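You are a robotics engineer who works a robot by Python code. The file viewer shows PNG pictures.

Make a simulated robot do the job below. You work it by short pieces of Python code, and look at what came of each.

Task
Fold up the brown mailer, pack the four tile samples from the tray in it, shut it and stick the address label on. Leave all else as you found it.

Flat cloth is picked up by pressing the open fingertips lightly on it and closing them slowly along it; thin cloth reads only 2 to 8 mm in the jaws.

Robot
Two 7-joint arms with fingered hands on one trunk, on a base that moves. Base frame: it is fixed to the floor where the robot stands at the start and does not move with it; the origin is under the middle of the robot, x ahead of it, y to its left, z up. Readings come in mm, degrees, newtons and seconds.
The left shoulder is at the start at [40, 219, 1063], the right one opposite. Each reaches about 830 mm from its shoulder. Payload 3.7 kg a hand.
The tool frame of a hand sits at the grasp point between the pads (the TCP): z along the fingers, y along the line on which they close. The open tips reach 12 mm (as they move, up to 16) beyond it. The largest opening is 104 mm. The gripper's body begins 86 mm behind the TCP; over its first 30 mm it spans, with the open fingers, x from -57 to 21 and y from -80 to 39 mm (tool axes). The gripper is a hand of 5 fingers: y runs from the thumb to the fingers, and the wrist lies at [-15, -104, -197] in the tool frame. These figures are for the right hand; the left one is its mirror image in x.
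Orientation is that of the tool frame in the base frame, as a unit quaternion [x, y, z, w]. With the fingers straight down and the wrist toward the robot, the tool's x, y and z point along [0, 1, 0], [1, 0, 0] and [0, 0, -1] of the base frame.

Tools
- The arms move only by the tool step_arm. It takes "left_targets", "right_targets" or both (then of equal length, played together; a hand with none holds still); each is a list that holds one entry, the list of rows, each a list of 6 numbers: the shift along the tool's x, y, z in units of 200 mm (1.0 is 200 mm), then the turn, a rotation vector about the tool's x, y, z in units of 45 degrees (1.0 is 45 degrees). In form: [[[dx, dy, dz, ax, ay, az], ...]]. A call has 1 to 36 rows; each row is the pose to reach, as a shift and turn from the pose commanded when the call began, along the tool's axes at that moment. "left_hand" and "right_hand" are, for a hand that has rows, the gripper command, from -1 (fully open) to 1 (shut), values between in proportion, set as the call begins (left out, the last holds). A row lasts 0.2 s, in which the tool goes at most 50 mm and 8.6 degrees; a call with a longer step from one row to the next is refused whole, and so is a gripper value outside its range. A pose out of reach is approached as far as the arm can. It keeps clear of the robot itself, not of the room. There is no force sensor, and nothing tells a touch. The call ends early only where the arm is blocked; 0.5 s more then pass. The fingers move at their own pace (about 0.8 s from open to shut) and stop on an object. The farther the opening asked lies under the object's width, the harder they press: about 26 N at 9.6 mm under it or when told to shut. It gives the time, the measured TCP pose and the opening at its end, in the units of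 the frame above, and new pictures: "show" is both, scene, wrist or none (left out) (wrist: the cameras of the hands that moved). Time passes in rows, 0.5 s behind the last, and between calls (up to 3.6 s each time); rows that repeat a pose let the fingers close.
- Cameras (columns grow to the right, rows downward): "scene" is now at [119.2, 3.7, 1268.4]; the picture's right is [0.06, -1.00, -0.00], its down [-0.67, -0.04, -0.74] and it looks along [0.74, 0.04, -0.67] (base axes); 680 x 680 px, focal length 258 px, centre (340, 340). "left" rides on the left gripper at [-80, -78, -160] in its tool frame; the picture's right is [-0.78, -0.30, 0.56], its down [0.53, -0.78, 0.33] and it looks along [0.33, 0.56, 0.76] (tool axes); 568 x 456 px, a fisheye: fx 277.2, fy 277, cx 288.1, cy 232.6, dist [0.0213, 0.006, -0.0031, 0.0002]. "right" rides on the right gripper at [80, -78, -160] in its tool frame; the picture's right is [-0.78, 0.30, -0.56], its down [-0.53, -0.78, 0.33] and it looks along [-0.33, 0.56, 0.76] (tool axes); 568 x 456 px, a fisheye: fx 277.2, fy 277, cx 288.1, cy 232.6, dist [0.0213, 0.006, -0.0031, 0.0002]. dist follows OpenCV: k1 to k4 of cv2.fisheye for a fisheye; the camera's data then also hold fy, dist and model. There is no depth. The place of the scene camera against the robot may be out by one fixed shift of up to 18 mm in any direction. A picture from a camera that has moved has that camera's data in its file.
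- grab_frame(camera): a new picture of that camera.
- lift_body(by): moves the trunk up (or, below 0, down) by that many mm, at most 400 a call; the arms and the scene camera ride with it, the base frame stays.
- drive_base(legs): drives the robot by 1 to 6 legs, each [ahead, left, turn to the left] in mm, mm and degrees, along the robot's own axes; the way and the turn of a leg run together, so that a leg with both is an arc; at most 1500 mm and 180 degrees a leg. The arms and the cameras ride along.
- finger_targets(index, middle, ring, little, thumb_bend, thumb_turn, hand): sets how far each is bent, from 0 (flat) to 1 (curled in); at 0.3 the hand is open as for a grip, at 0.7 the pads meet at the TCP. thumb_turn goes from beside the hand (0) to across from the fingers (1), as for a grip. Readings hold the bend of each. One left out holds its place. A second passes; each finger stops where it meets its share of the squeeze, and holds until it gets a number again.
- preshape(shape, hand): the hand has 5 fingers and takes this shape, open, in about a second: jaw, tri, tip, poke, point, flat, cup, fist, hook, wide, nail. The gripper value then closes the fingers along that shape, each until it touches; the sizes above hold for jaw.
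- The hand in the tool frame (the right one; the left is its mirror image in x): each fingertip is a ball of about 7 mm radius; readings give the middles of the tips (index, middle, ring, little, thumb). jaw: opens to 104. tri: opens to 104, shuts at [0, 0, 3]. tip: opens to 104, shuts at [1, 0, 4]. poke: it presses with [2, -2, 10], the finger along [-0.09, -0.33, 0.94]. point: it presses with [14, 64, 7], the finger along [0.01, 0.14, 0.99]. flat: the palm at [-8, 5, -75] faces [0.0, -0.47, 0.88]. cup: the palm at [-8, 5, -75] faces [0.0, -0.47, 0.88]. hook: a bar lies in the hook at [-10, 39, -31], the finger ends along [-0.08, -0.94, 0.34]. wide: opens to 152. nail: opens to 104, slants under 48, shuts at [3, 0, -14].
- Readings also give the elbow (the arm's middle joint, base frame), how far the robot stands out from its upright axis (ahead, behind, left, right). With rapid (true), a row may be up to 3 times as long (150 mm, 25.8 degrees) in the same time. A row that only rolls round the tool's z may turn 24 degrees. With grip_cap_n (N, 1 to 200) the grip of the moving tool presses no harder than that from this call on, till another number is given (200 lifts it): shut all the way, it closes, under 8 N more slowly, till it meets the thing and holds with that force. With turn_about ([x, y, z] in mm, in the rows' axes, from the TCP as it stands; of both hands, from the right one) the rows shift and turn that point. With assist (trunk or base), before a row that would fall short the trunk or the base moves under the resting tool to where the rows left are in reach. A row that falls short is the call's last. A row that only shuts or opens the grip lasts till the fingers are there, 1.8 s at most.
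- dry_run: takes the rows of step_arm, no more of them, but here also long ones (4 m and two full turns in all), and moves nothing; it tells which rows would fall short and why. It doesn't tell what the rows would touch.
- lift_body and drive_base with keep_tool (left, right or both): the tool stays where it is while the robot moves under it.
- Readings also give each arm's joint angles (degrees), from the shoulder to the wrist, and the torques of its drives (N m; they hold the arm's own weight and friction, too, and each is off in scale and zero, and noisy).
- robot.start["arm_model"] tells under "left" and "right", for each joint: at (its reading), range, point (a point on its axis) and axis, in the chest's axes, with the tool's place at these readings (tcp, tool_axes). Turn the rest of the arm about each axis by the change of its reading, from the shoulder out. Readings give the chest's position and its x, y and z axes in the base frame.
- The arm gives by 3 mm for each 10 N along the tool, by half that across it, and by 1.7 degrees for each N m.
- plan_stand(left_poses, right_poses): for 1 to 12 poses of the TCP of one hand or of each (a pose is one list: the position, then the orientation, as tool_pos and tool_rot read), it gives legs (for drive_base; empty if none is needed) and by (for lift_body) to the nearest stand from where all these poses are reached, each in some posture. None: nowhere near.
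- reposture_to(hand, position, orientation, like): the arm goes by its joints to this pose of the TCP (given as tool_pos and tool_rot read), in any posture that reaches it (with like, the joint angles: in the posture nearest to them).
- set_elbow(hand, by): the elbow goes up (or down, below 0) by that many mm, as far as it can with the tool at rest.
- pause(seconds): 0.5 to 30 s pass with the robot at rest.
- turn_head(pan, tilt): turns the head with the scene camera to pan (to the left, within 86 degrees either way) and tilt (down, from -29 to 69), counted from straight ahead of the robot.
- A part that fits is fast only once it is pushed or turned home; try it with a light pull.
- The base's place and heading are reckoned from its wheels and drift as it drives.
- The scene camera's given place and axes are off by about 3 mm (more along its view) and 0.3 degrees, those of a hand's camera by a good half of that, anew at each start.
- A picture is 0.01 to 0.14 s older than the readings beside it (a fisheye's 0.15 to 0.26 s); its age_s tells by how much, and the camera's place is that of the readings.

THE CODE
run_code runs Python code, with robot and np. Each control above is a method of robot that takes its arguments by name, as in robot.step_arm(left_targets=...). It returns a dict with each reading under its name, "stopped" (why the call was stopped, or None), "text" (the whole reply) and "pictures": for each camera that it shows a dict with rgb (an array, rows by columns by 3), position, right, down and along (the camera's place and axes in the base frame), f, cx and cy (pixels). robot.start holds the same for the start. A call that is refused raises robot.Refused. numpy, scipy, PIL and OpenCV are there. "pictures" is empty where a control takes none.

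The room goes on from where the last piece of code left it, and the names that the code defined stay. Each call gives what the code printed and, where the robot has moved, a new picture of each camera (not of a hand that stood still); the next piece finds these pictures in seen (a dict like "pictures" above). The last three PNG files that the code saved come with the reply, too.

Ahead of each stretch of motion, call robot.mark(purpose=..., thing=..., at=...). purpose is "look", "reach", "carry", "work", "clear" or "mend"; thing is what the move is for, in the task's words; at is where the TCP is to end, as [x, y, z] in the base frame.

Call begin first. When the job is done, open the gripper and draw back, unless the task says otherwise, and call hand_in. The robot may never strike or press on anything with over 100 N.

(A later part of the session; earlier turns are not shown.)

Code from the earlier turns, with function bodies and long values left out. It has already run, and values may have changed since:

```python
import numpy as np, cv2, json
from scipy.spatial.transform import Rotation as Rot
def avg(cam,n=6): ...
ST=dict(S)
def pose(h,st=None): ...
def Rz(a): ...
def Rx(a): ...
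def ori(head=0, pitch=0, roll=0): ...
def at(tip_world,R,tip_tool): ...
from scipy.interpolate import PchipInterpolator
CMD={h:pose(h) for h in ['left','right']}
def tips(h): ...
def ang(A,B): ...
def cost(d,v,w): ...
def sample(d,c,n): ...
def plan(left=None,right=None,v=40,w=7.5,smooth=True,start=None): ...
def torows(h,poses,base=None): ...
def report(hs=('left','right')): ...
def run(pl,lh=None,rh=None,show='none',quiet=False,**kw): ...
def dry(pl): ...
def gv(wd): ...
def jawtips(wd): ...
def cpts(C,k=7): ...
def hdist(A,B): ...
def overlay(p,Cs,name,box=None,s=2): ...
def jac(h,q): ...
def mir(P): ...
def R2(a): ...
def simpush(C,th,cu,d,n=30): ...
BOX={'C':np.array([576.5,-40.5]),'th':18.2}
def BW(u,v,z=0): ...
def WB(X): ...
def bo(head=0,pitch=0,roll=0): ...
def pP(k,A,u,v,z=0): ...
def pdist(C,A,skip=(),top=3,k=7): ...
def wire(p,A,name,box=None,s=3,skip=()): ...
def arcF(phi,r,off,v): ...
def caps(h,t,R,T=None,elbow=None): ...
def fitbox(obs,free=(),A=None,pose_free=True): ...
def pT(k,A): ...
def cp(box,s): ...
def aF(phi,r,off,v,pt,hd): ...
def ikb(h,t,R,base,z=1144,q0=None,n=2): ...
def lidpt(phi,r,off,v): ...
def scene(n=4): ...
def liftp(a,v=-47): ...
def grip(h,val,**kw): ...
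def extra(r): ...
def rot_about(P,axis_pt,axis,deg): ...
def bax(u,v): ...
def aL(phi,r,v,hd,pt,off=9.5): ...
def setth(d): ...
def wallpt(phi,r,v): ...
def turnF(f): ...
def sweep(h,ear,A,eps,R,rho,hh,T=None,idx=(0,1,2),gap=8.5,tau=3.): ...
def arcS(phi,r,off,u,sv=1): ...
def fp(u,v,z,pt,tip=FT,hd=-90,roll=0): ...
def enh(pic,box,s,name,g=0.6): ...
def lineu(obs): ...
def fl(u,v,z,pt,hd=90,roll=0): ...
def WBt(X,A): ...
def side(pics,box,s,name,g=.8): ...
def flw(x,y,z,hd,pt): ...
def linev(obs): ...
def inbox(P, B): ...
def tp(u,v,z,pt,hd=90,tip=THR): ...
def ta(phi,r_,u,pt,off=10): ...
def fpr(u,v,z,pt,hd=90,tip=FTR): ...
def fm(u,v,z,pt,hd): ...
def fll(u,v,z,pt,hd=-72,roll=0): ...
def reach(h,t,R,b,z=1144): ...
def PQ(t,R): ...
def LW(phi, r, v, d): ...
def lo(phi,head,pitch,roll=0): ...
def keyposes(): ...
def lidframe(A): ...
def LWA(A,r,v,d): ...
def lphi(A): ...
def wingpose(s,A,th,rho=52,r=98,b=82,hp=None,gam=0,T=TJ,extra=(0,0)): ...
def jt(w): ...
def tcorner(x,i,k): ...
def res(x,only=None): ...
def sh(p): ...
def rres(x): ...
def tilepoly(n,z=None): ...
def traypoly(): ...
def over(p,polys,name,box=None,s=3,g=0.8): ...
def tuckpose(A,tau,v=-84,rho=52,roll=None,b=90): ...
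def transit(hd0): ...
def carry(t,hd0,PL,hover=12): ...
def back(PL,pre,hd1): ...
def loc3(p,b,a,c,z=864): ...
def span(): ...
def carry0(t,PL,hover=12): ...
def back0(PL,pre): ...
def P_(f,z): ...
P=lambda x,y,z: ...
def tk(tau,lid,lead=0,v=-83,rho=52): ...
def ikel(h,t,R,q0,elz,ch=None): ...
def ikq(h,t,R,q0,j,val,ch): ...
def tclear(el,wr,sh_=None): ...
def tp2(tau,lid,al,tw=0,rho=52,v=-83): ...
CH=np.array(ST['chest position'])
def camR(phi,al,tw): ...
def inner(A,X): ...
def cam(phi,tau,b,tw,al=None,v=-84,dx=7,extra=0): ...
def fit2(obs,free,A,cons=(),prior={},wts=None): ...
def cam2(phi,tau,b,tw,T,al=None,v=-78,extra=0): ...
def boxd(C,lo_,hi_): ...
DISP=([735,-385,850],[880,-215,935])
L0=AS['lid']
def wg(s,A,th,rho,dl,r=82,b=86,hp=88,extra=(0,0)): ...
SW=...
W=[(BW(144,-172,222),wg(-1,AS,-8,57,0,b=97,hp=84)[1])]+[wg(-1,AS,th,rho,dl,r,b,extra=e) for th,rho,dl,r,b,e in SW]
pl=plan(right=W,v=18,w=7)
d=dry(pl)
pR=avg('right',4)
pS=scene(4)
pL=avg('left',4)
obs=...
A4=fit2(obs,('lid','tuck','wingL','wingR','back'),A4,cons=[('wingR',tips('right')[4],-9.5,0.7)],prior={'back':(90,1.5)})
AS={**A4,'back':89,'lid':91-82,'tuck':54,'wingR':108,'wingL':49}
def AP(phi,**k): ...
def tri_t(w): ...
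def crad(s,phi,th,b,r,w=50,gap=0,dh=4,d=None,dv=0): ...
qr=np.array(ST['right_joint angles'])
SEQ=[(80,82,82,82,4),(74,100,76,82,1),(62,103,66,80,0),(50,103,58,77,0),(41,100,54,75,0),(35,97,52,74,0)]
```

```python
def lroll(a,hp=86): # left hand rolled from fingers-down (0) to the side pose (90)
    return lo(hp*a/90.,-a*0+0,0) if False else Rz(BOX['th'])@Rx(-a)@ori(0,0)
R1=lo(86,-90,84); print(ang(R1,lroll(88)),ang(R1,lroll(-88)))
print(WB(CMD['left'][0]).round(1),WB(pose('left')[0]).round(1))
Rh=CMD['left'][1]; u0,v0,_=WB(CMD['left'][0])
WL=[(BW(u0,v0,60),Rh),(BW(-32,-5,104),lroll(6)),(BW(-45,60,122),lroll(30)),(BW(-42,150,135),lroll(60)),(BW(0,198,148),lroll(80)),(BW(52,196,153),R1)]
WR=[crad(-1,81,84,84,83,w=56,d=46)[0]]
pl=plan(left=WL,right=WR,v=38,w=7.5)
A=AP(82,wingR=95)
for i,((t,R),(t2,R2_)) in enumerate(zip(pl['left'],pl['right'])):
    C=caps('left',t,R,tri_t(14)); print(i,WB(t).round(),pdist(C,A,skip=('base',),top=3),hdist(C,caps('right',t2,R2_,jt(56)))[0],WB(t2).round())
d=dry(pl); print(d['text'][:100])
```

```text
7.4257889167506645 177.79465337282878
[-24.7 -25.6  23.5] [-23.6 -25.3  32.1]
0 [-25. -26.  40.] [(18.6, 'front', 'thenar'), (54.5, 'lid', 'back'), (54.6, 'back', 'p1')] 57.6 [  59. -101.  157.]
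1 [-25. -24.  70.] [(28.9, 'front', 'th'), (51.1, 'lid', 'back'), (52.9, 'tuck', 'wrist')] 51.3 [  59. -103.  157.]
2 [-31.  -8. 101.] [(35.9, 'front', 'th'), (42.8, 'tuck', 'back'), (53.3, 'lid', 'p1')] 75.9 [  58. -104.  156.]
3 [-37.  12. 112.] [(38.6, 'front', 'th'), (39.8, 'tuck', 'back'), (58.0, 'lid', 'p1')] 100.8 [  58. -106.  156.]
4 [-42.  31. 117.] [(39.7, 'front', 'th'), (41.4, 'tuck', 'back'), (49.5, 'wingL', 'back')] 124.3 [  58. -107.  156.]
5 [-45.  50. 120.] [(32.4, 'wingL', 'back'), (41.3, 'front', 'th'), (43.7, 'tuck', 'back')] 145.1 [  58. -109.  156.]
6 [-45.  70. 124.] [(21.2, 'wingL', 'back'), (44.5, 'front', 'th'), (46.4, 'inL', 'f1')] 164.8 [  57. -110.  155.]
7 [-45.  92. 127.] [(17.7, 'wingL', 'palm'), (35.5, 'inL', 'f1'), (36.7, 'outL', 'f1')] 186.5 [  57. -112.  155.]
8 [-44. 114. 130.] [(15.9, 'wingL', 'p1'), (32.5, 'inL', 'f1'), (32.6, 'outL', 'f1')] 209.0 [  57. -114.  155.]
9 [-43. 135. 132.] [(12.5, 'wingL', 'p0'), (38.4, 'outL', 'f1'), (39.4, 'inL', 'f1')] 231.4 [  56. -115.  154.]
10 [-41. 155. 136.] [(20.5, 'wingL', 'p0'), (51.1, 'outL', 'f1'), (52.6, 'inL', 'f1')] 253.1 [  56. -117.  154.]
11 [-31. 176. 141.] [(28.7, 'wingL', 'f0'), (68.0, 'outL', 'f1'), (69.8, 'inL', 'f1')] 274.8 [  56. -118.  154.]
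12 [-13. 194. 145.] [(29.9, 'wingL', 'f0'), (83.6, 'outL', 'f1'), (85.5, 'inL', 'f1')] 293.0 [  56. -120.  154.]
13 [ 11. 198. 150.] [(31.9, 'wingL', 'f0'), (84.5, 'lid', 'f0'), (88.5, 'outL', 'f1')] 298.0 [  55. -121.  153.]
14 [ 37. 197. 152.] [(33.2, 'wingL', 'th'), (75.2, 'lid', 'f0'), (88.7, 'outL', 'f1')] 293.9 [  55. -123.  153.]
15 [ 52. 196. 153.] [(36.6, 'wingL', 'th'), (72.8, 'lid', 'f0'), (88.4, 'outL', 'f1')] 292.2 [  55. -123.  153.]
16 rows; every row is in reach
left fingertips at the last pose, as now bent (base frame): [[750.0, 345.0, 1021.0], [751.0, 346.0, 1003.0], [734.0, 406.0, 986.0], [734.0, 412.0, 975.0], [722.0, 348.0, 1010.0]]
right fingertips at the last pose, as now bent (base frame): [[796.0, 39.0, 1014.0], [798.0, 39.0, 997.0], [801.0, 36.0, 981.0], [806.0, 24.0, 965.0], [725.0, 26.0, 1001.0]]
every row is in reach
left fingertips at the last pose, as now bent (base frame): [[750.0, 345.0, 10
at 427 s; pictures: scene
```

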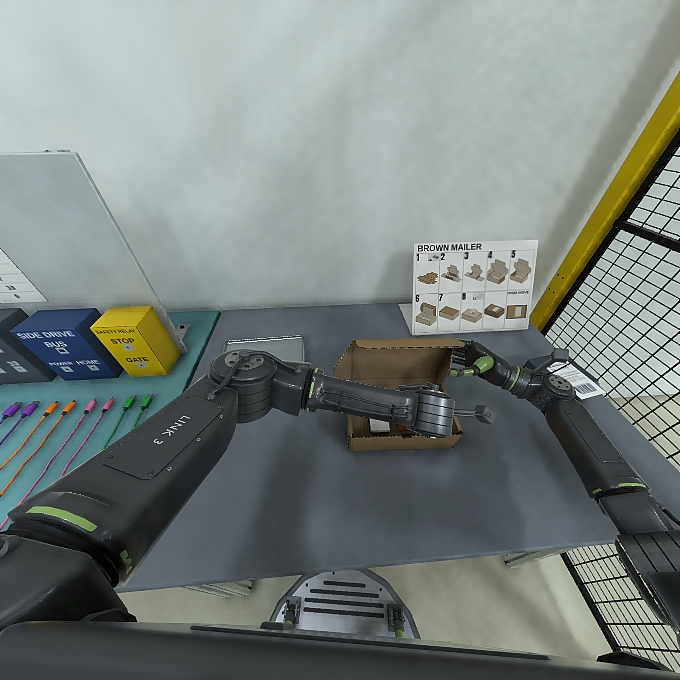

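```python
WL=[(BW(u0,v0,58),Rh),(BW(-33,-5,104),lroll(6)),(BW(-50,60,122),lroll(30)),(BW(-50,150,135),lroll(60)),(BW(-2,198,148),lroll(80)),(BW(54,194,153),R1)]
pl=plan(left=WL,v=38,w=7.8); n=len(pl['left'])
pr=plan(right=[crad(-1,81,82,84,83,w=56,d=46)[0]],v=9,w=4)['right']
pl['right']=pr+[pr[-1]]*(n-len(pr)); print(n,len(pr))
d=dry(pl); assert 'every row' in d['text']
robot.mark(purpose='reach',thing='left wing of the lid',at=WL[-1][0].round().tolist())
r=run(pl)
pR=avg('right',4); pS=scene(4); pL=avg('left',4)
A5=AP(82,wingR=82)
wire(pR,A5,'wR.png',(0,100,568,456),2); wire(pL,A5,'wL.png',(0,100,568,456),2); wire(pS,A5,'wS.png',(300,290,540,470),5)
```

```text
15 3
15 rows; every row is in reach
left fingertips at the last pose, as now bent (base frame): [[752.0, 344.0, 1021.0], [754.0, 345.0, 1003.0], [736.0, 404.0, 986.0], [736.0, 410.0, 975.0], [724.0, 346.0, 1010.0]]
right fingertips at the last pose, as now bent (base frame): [[797.0, 37.0, 1014.0], [798.0, 38.0, 997.0], [801.0, 34.0, 981.0], [807.0, 22.0, 965.0], [726.0, 24.0, 1001.0]]
left tcp [ 739.2  348.  1010.4] err [1.7 0.8 3.1] 0.7 deg w 15.3 q [37, 50, -62, 94, 9, 22, 134] elb [ 410.  714. 1062.]
   tips tool [[-9.4, 13.9, 4.2], [9.5, 14.2, 3.0], [25.2, -7.6, -56.2], [36.0, -8.0, -61.9], [0.7, -15.3, 3.7]] tq [8.59, 5.67, 6.67, 2.08, 0.32, 0.32, -0.18]
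right tcp [ 763.3   28.5 1004.7] err [ 3.2 -0.4 -2.5] 0.2 deg w 55.8 q [28, 37, -15, 63, 134, -69, -8] elb [ 404. -143. 1011.]
   tips tool [[5.2, 34.7, 4.2], [-11.5, 35.4, 4.3], [-26.3, 36.4, 0.4], [-43.5, 38.1, -11.6], [0.5, -36.0, 3.0]] tq [11.04, 6.77, 4.0, 6.75, 0.75, -0.13, -0.18]
at 431 s; pictures: scene, right, left, wR.png, wL.png, wS.png
```

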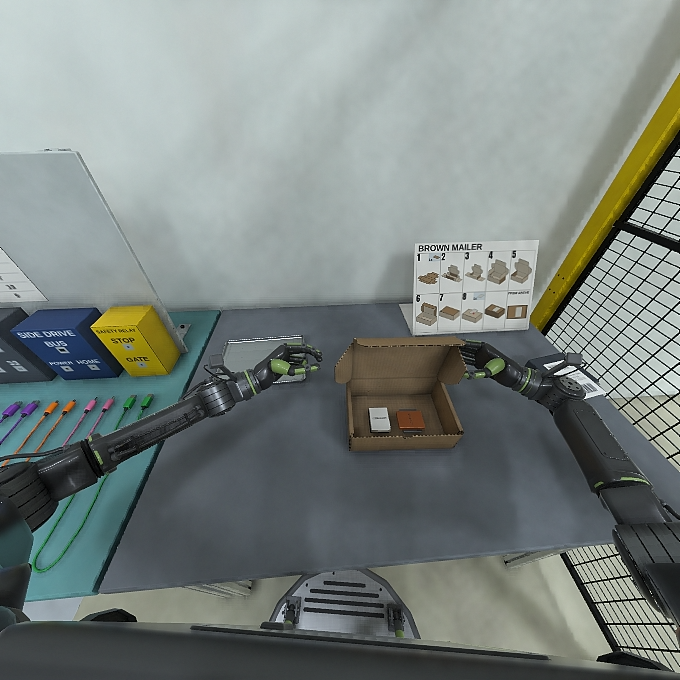

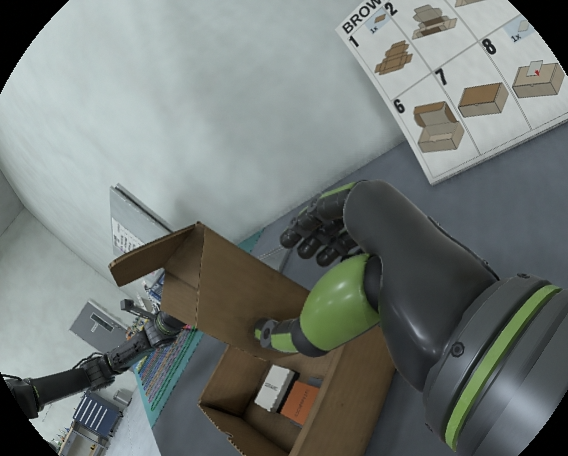

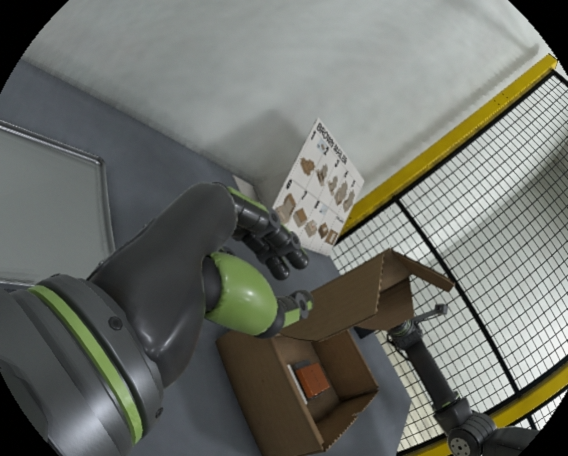

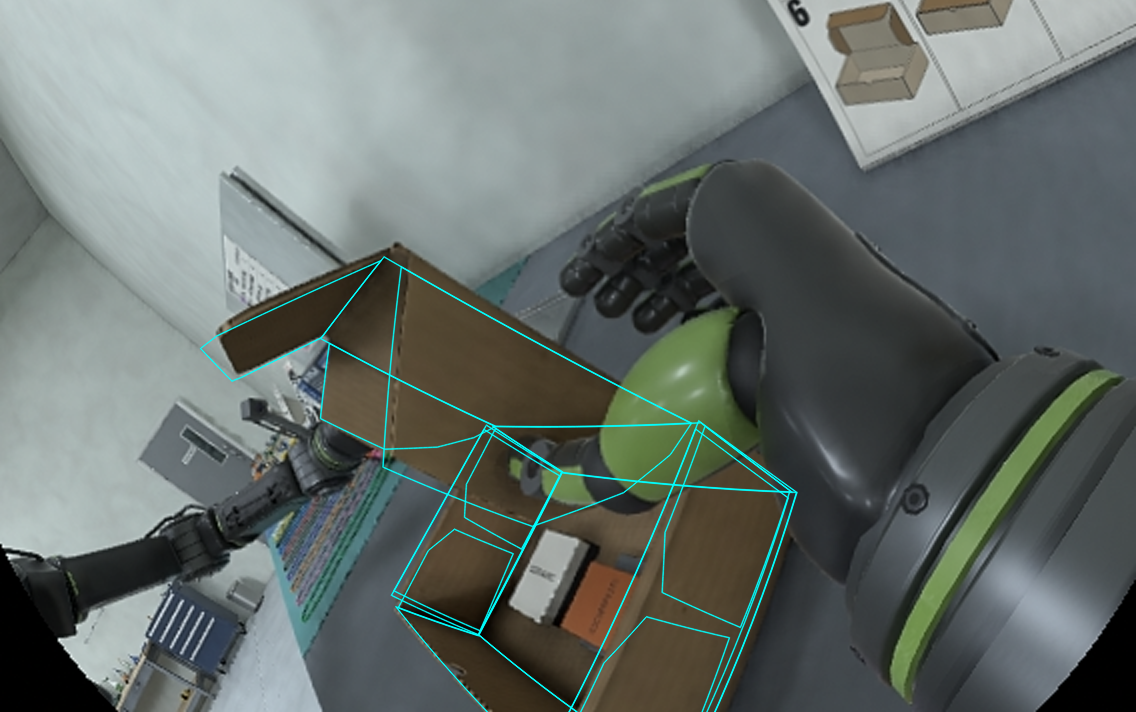

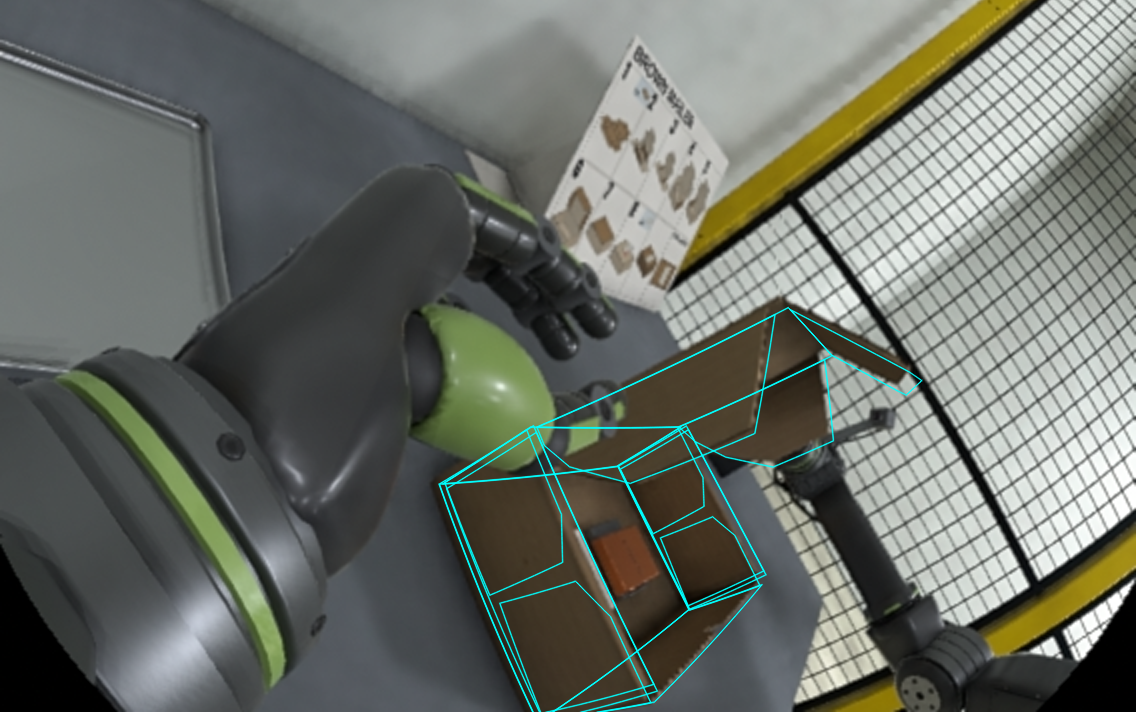

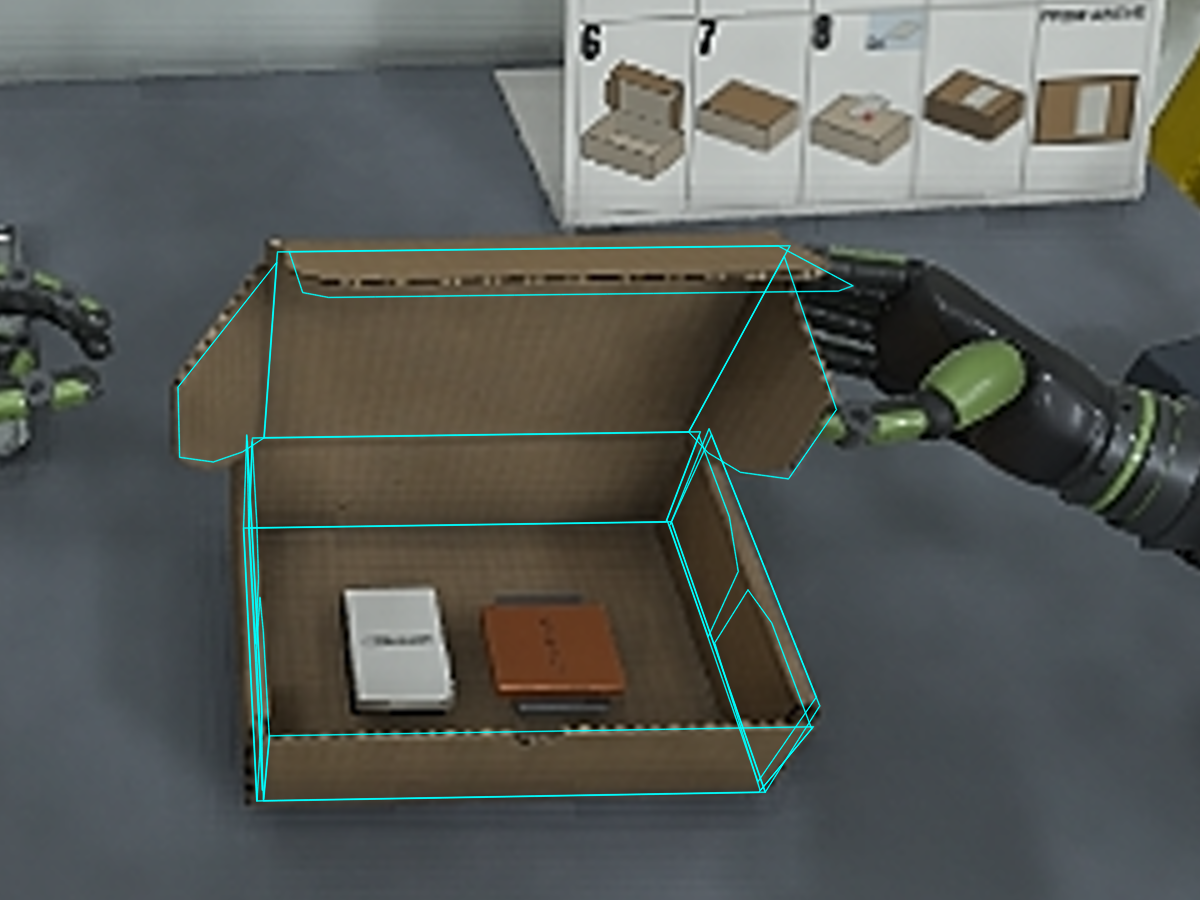

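```python
def plan2(WL,WR,v=20,w=5,start=None):
    st=start or CMD; P={'left':[st['left']]+list(WL),'right':[st['right']]+list(WR)}
    c=[0]
    for i in range(len(WL)):
        c.append(c[-1]+max(0.2,*[max(np.linalg.norm(P[h][i][0]-P[h][i+1][0])/v,ang(P[h][i][1],P[h][i+1][1])/w) for h in P]))
    n=int(np.ceil(c[-1]))+1; x=np.linspace(0,1,n+1)[1:]; x=0.7*x+0.3*(3*x**2-2*x**3); s=x*c[-1]; out={}
    for h in P:
        T=np.array([p[0] for p in P[h]]); Q=Rot.from_matrix([p[1] for p in P[h]]).as_quat()
        for i in range(1,len(Q)):
            if Q[i]@Q[i-1]<0: Q[i]*=-1
        out[h]=list(zip(PchipInterpolator(c,T)(s),Rot.from_quat(PchipInterpolator(c,Q)(s)).as_matrix()))
    return out
cl=lambda *a,**k:crad(1,*a,**k)[0]
cr=lambda *a,**k:crad(-1,*a,**k)[0]
# measured hand offsets (rest error) are taken off the aims
oL=np.array([-1.5,0,-2.5]); oR=np.array([-2.8,0,2.2])
off=lambda p,o:(p[0]+o,p[1])
WL=[cl(85.5,50,84,83,d=33,dv=14),cl(85,54,84,83,d=36),cl(82,68,84,83,d=44),cl(80,84,82,82,d=49),cl(74,101,76,82,gap=1),cl(64,104,67,80),cl(55,104,61,78)]
R0=CMD['right']
WR=[R0,R0,cr(82,82,83,83,d=47),cr(80,85,82,82,d=49),cr(74,101,76,82,gap=1),cr(64,104,67,80),cr(55,104,61,78)]
WL=[off(p,oL) for p in WL]; WR=WR[:2]+[off(p,oR) for p in WR[2:]]
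pl=plan2(WL,WR,v=16,w=4.5)
for a,b in zip(pl['left'],pl['right']): print(WB(a[0]).round(),WB(b[0]).round())
d=dry(pl); print(d['text'][:100])
```

```text
[ 62. 185. 153.] [  55. -125.  153.]
[ 68. 174. 153.] [  55. -125.  153.]
[ 69. 161. 153.] [  55. -125.  153.]
[ 65. 147. 153.] [  55. -125.  153.]
[ 53. 137. 151.] [  49. -125.  155.]
[ 46. 123. 148.] [  45. -122.  153.]
[ 40. 111. 146.] [  39. -112.  151.]
[ 34. 104. 143.] [  34. -104.  148.]
[ 31. 100. 140.] [  30. -100.  145.]
[ 28.  98. 137.] [ 27. -98. 142.]
[ 25.  97. 134.] [ 24. -97. 139.]
[ 23.  96. 131.] [ 22. -96. 136.]
[ 21.  95. 128.] [ 20. -95. 133.]
[ 19.  95. 125.] [ 18. -95. 130.]
14 rows; every row is in reach
left fingertips at the last pose, as now bent (base frame): [[715.0, 237.0, 997.0], [725.0, 238.0, 982.0], [738.0, 301.0, 973.0], [745.0, 307.0, 965.0], [698.0, 250.0, 977.0]]
right fingertips at the last pose, as now bent (base frame): [[745.0, 77.0, 1002.0], [753.0, 78.0, 987.0], [764.0, 76.0, 975.0], [780.0, 67.0, 965.0], [697.0, 39.0, 965.0]]
every row is in reach
left fingertips at the last pose, as now bent (base frame): [[715.0, 237.0, 99
at 431 s; pictures: scene
```

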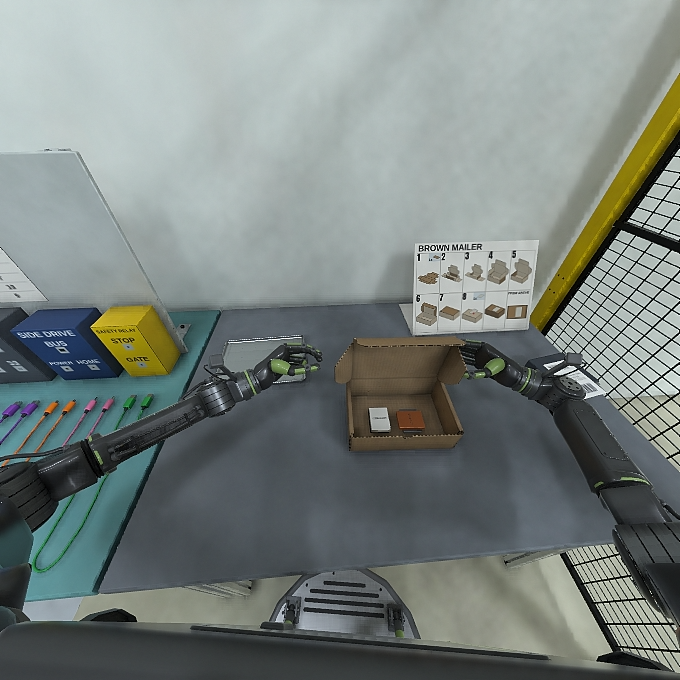

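```python
robot.mark(purpose='work',thing='lid of the mailer, wings inside',at=WR[-1][0].round().tolist())
r=run(pl,lh=gv(50),rh=gv(50),grip_cap_n=200)
pR=avg('right',4); pS=scene(4); pL=avg('left',4)
A5=AP(55,wingR=103,wingL=103)
wire(pR,A5,'wR.png',(0,100,568,456),2); wire(pL,A5,'wL.png',(0,100,568,456),2); wire(pS,A5,'wS.png',(300,320,520,470),5)
```

```text
left tcp [711.4 247.1 984.7] err [2.1 1.4 5.1] 0.6 deg w 45.7 q [47, 34, -70, 77, -10, 42, 124] elb [ 481.  645. 1050.]
   tips tool [[-8.7, 30.6, 3.9], [9.6, 28.9, 3.5], [24.8, -6.7, -60.4], [36.1, -6.8, -67.5], [-0.3, -30.6, 3.9]] tq [10.04, 1.52, 5.02, 2.19, 0.27, 0.11, -0.26]
right tcp [725.8  54.7 982.4] err [ 4.5 -2.2 -2.2] 0.3 deg w 50.5 q [42, 29, -20, 42, 128, -98, -39] elb [ 470. -105. 1035.]
   tips tool [[6.6, 32.4, 4.2], [-10.3, 32.4, 4.0], [-26.6, 33.1, -0.3], [-41.8, 35.3, -12.2], [-0.4, -33.4, 2.8]] tq [11.86, 4.24, 2.22, 5.82, 0.47, -0.23, -0.22]
at 434 s; pictures: scene, right, left, wR.png, wL.png, wS.png
```

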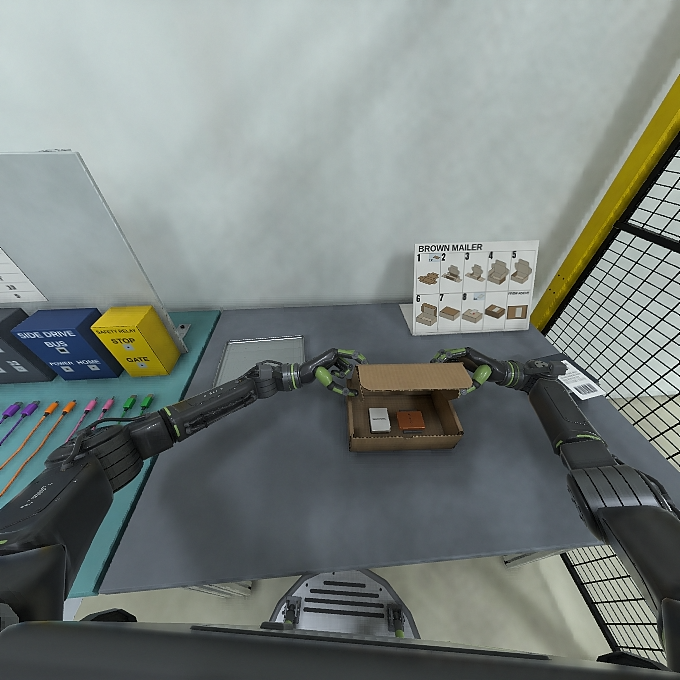

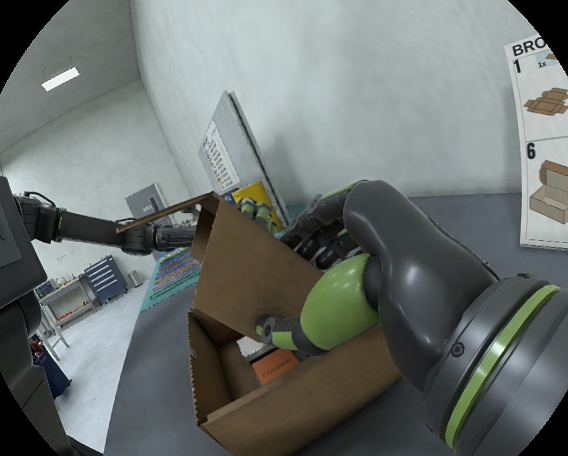

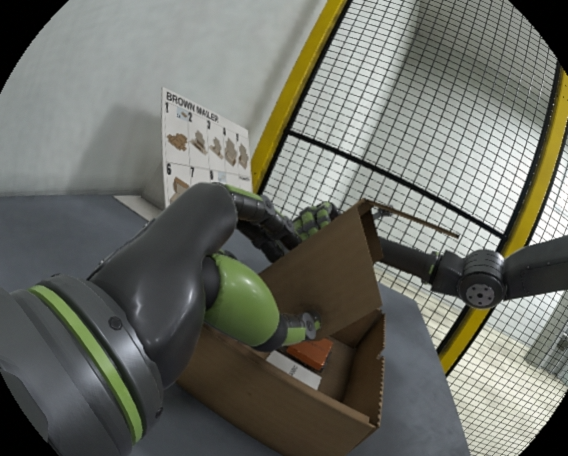

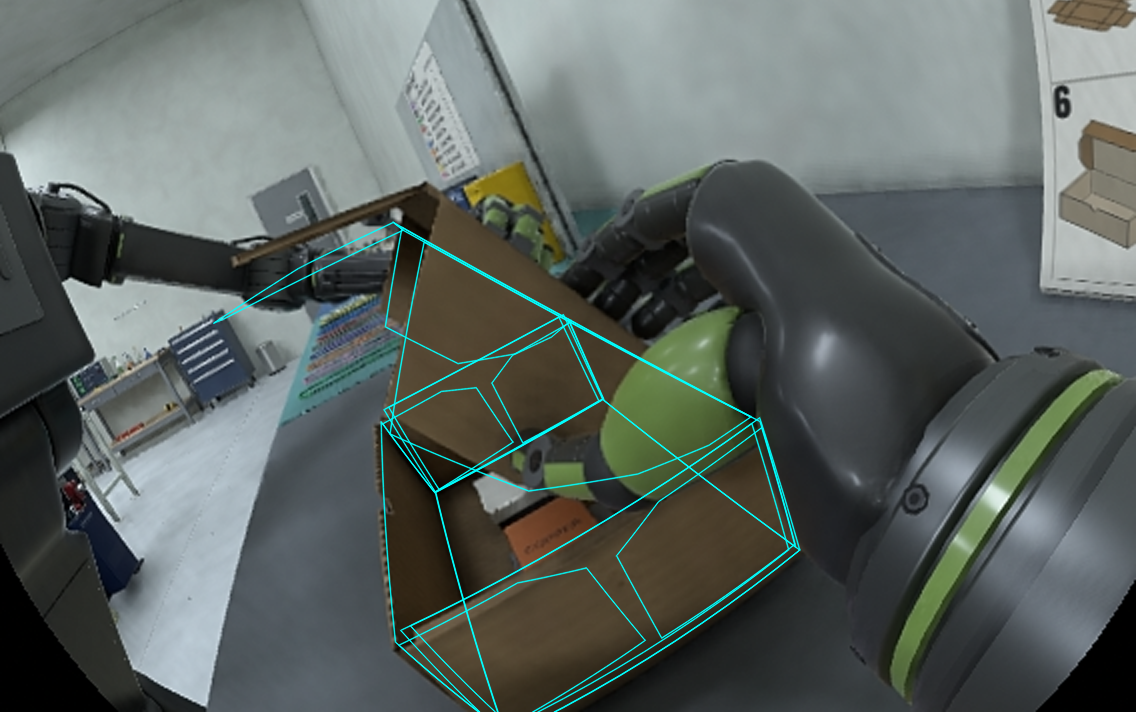

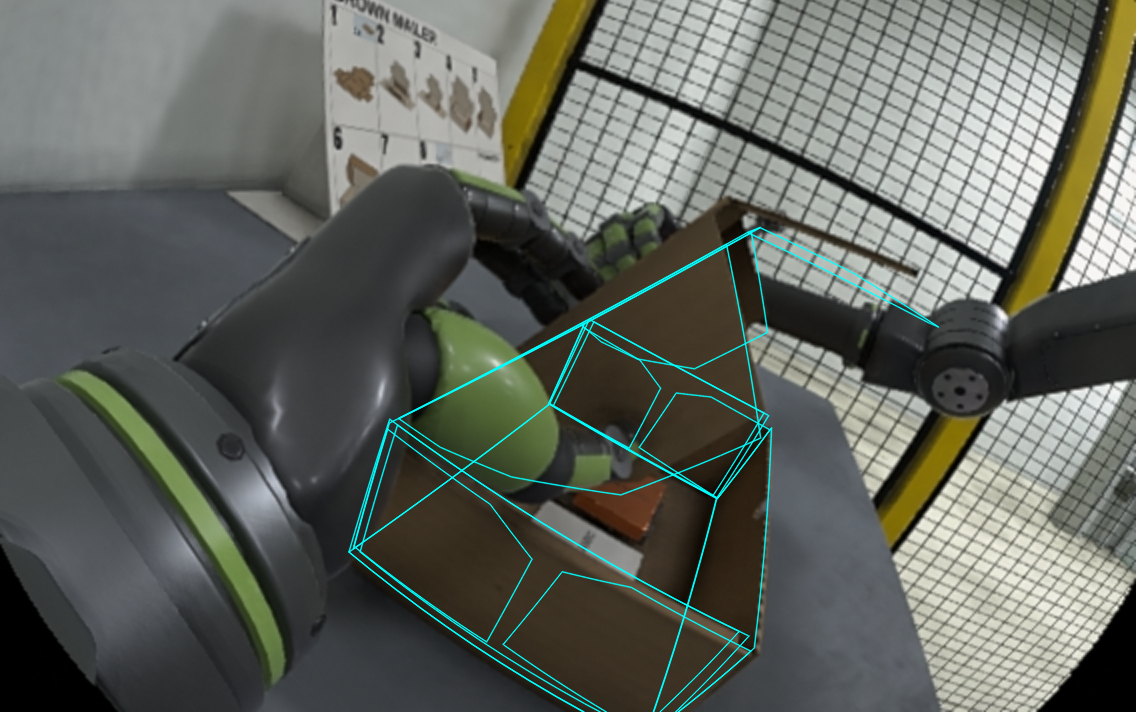

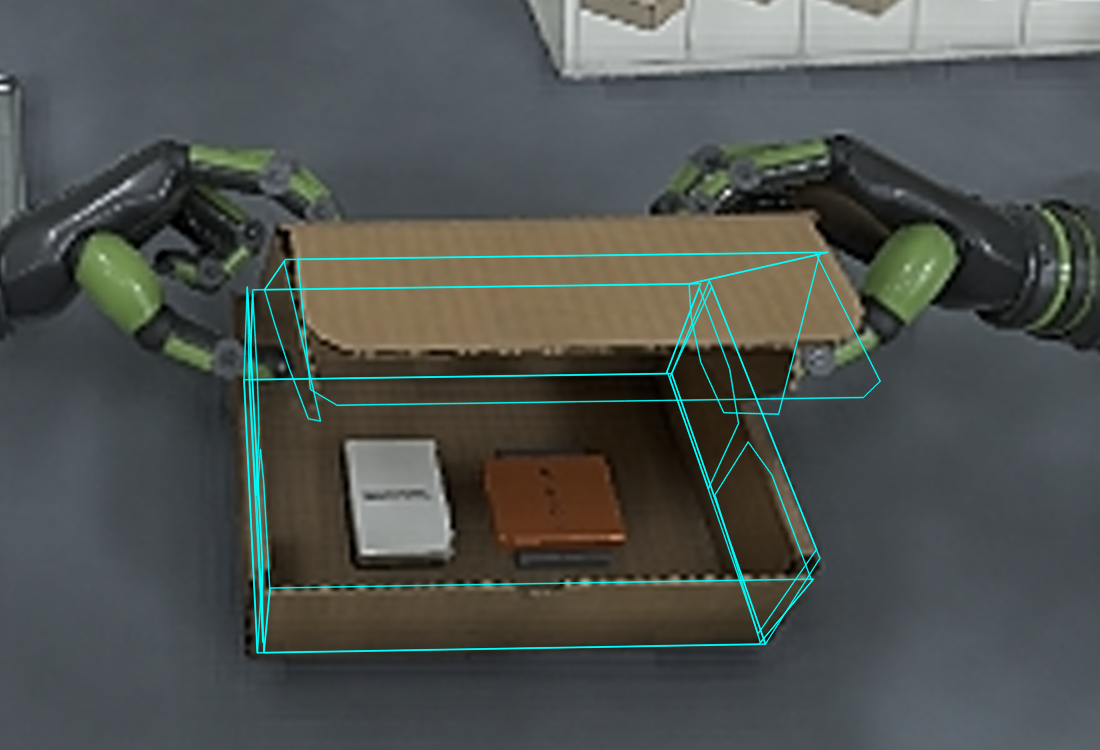

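```python
obs=[(pS,(349.4,451.2),'base',(-76,118,-2.5)),(pS,(453,449),'base',(-76,-118,-2.5)),(pS,(356,365.6),'lid',(299,109)),(pS,(463.4,362.8),'lid',(299,-109)),(pS,(470,388.4),'tuck',(369,-95)),
 (pR,(214.5,192),'lid',(299,-109)),(pR,(193.5,308),'wingR',(271,-174)),(pR,(116,231),'tuck',(366,-97)),(pR,(198.5,424),'front',(-149,-115)),
 (pL,(363.5,200),'lid',(299,109)),(pL,(381.5,307.5),'wingL',(271,174)),(pL,(458.5,235.5),'tuck',(366,97)),(pL,(379,426.5),'front',(-149,115))]
A5=fit2(obs,('lid','tuck','wingL','wingR','back','front'),A5,cons=[('wingR',tips('right')[4],-9.5,0.7),('wingL',tips('left')[4],-9.5,0.7)],prior={'back':(89,1.5),'front':(87,2)})
print(lphi(A5)); Ti=np.linalg.inv(pT('lid',A5))
for h in('left','right'): print(h,[((Ti@np.r_[x,1])[:3]-[151,0,0]).round(1) for x in tips(h)], WB(tips(h)[4]).round())
wire(pR,A5,'wR.png',(100,150,460,456),3); wire(pL,A5,'wL.png',(140,150,500,456),3)
```

```text
C [696.2 150.1] th 4.6 {'lid': 31.6, 'tuck': 53.8, 'wingL': 99.1, 'wingR': 94.4, 'back': 88.4, 'front': 84.5} res [ 1.8  0.1 -0.6 -0.6  0.2 -0.3  0.3  0.2  2.2  0.3  0.4  3.1  1.9 -2.2
 -0.4  1.4 -1.6 -2.7 -0.6 -2.1 -0.1 -1.9  3.   0.   0.9 -2.3  2.4  2.6
 -0.4 -1.2]
59.98814166638138
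left [array([84.9, 77.3, -4.6]), array([66.6, 78.2, -3.6]), array([ 50.3, 151.1,  -3.9]), array([ 39. , 157.2,  -7.5]), array([ 75.3, 107. ,  48.7])] [ -2. 107. 116.]
right [array([ 81. , -78.2,  -4.3]), array([ 64.1, -78.5,  -4.6]), array([ 47.9, -82. ,  -7.5]), array([ 32.8, -91.4, -15.4]), array([  73.3, -111. ,   52.7])] [  -4. -111.  112.]
at 434 s; pictures: wR.png, wL.png
```

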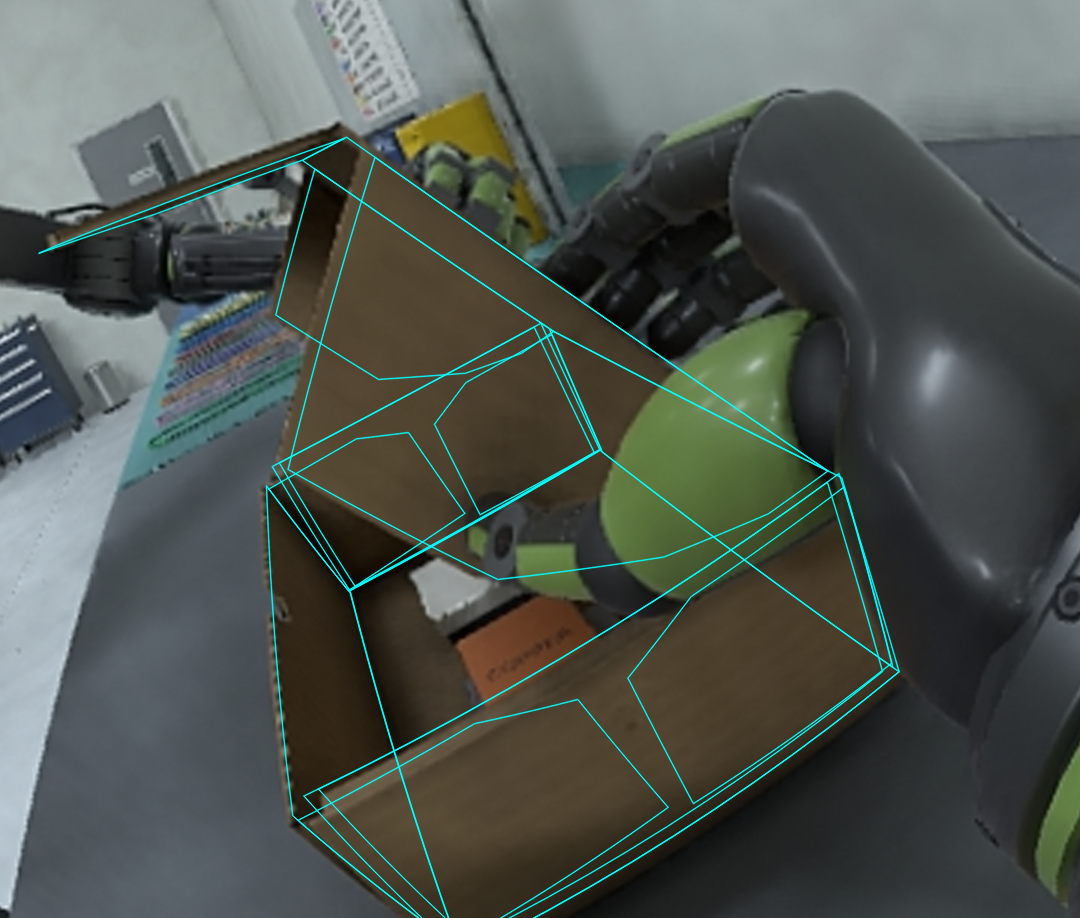

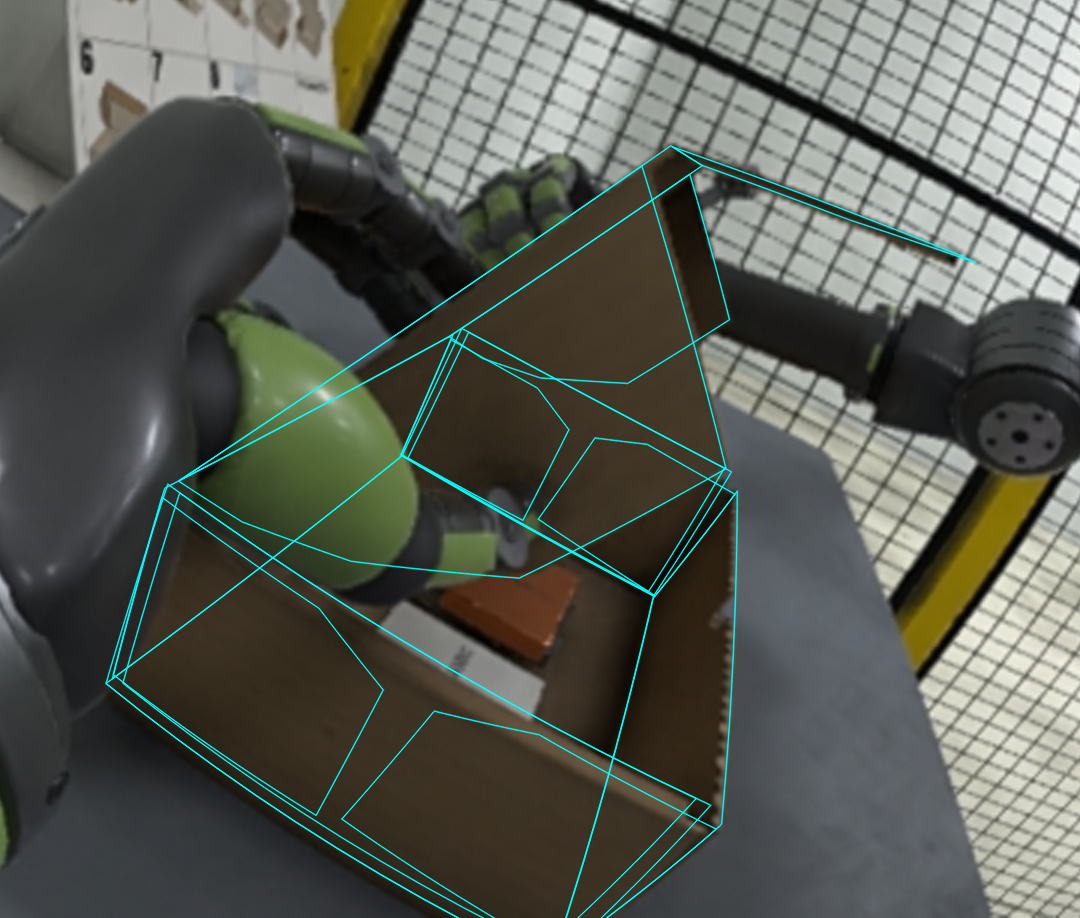

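```python
BOX['C']=np.array([696.4,150.2]); BOX['th']=4.3
oL=np.array([-1.8,-1,-4.]); oR=np.array([-4.,2,2.2])
WL=[cl(48,104,57,77,w=46),cl(40,101,54,76,w=46),cl(33,95,52,76,w=46)]
WR=[cr(48,104,57,77),cr(40,101,53,77),cr(32,94,51,77)]
WL=[off(p,oL) for p in WL]; WR=[off(p,oR) for p in WR]
pl=plan2(WL,WR,v=8,w=4)
for a,b in zip(pl['left'],pl['right']): print(WB(a[0]).round(),WB(b[0]).round(),boxd(caps('right',*b,jt(50)),*DISP))
d=dry(pl); assert 'every row' in d['text']
robot.mark(purpose='work',thing='lid of the mailer, wings inside',at=WR[-1][0].round().tolist())
r=run(pl)
pR=avg('right',4); pS=scene(4); pL=avg('left',4)
A6=AP(36,wingR=95,wingL=95)
wire(pR,A6,'wR.png',(100,150,460,456),3); wire(pL,A6,'wL.png',(140,150,500,456),3); wire(pS,A6,'wS.png',(300,330,520,470),5)
```

```text
[ 19.  94. 123.] [ 16. -93. 128.] (28, 'wrist')
[ 17.  94. 120.] [ 14. -91. 126.] (31, 'wrist')
[ 15.  94. 117.] [ 12. -91. 123.] (33, 'wrist')
[ 13.  94. 114.] [ 10. -91. 120.] (36, 'wrist')
[ 11.  95. 110.] [  8. -92. 116.] (38, 'wrist')
[ 10.  96. 107.] [  6. -92. 113.] (39, 'wrist')
[  8.  97. 104.] [  5. -94. 110.] (38, 'wrist')
[  7.  98. 102.] [  3. -96. 107.] (38, 'wrist')
8 rows; every row is in reach
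left fingertips at the last pose, as now bent (base frame): [[704.0, 228.0, 983.0], [718.0, 231.0, 972.0], [733.0, 305.0, 971.0], [743.0, 310.0, 967.0], [680.0, 265.0, 940.0]]
right fingertips at the last pose, as now bent (base frame): [[717.0, 77.0, 980.0], [731.0, 78.0, 970.0], [746.0, 77.0, 963.0], [764.0, 70.0, 962.0], [696.0, 34.0, 936.0]]
left tcp [699.2 250.  959.6] err [3.2 1.2 3.5] 0.8 deg w 48.8 q [50, 33, -71, 75, -20, 48, 110] elb [ 485.  639. 1057.]
   tips tool [[-9.6, 31.0, 3.9], [8.5, 31.1, 3.6], [25.2, -6.5, -57.8], [36.4, -8.0, -63.0], [0.5, -33.9, 3.2]] tq [11.47, 1.85, 6.22, 1.49, 0.86, -0.19, -0.11]
right tcp [711.1  54.6 959.2] err [ 4.1 -0.4 -1.9] 0.2 deg w 50.3 q [45, 28, -21, 39, 121, -105, -63] elb [ 482.  -99. 1044.]
   tips tool [[5.2, 32.9, 4.1], [-10.5, 33.0, 4.2], [-26.6, 33.1, -0.3], [-41.8, 35.3, -12.2], [-0.4, -33.4, 2.8]] tq [11.06, 5.15, 2.64, 4.9, 0.33, -0.37, -0.19]
at 436 s; pictures: scene, right, left, wR.png, wL.png, wS.png
```

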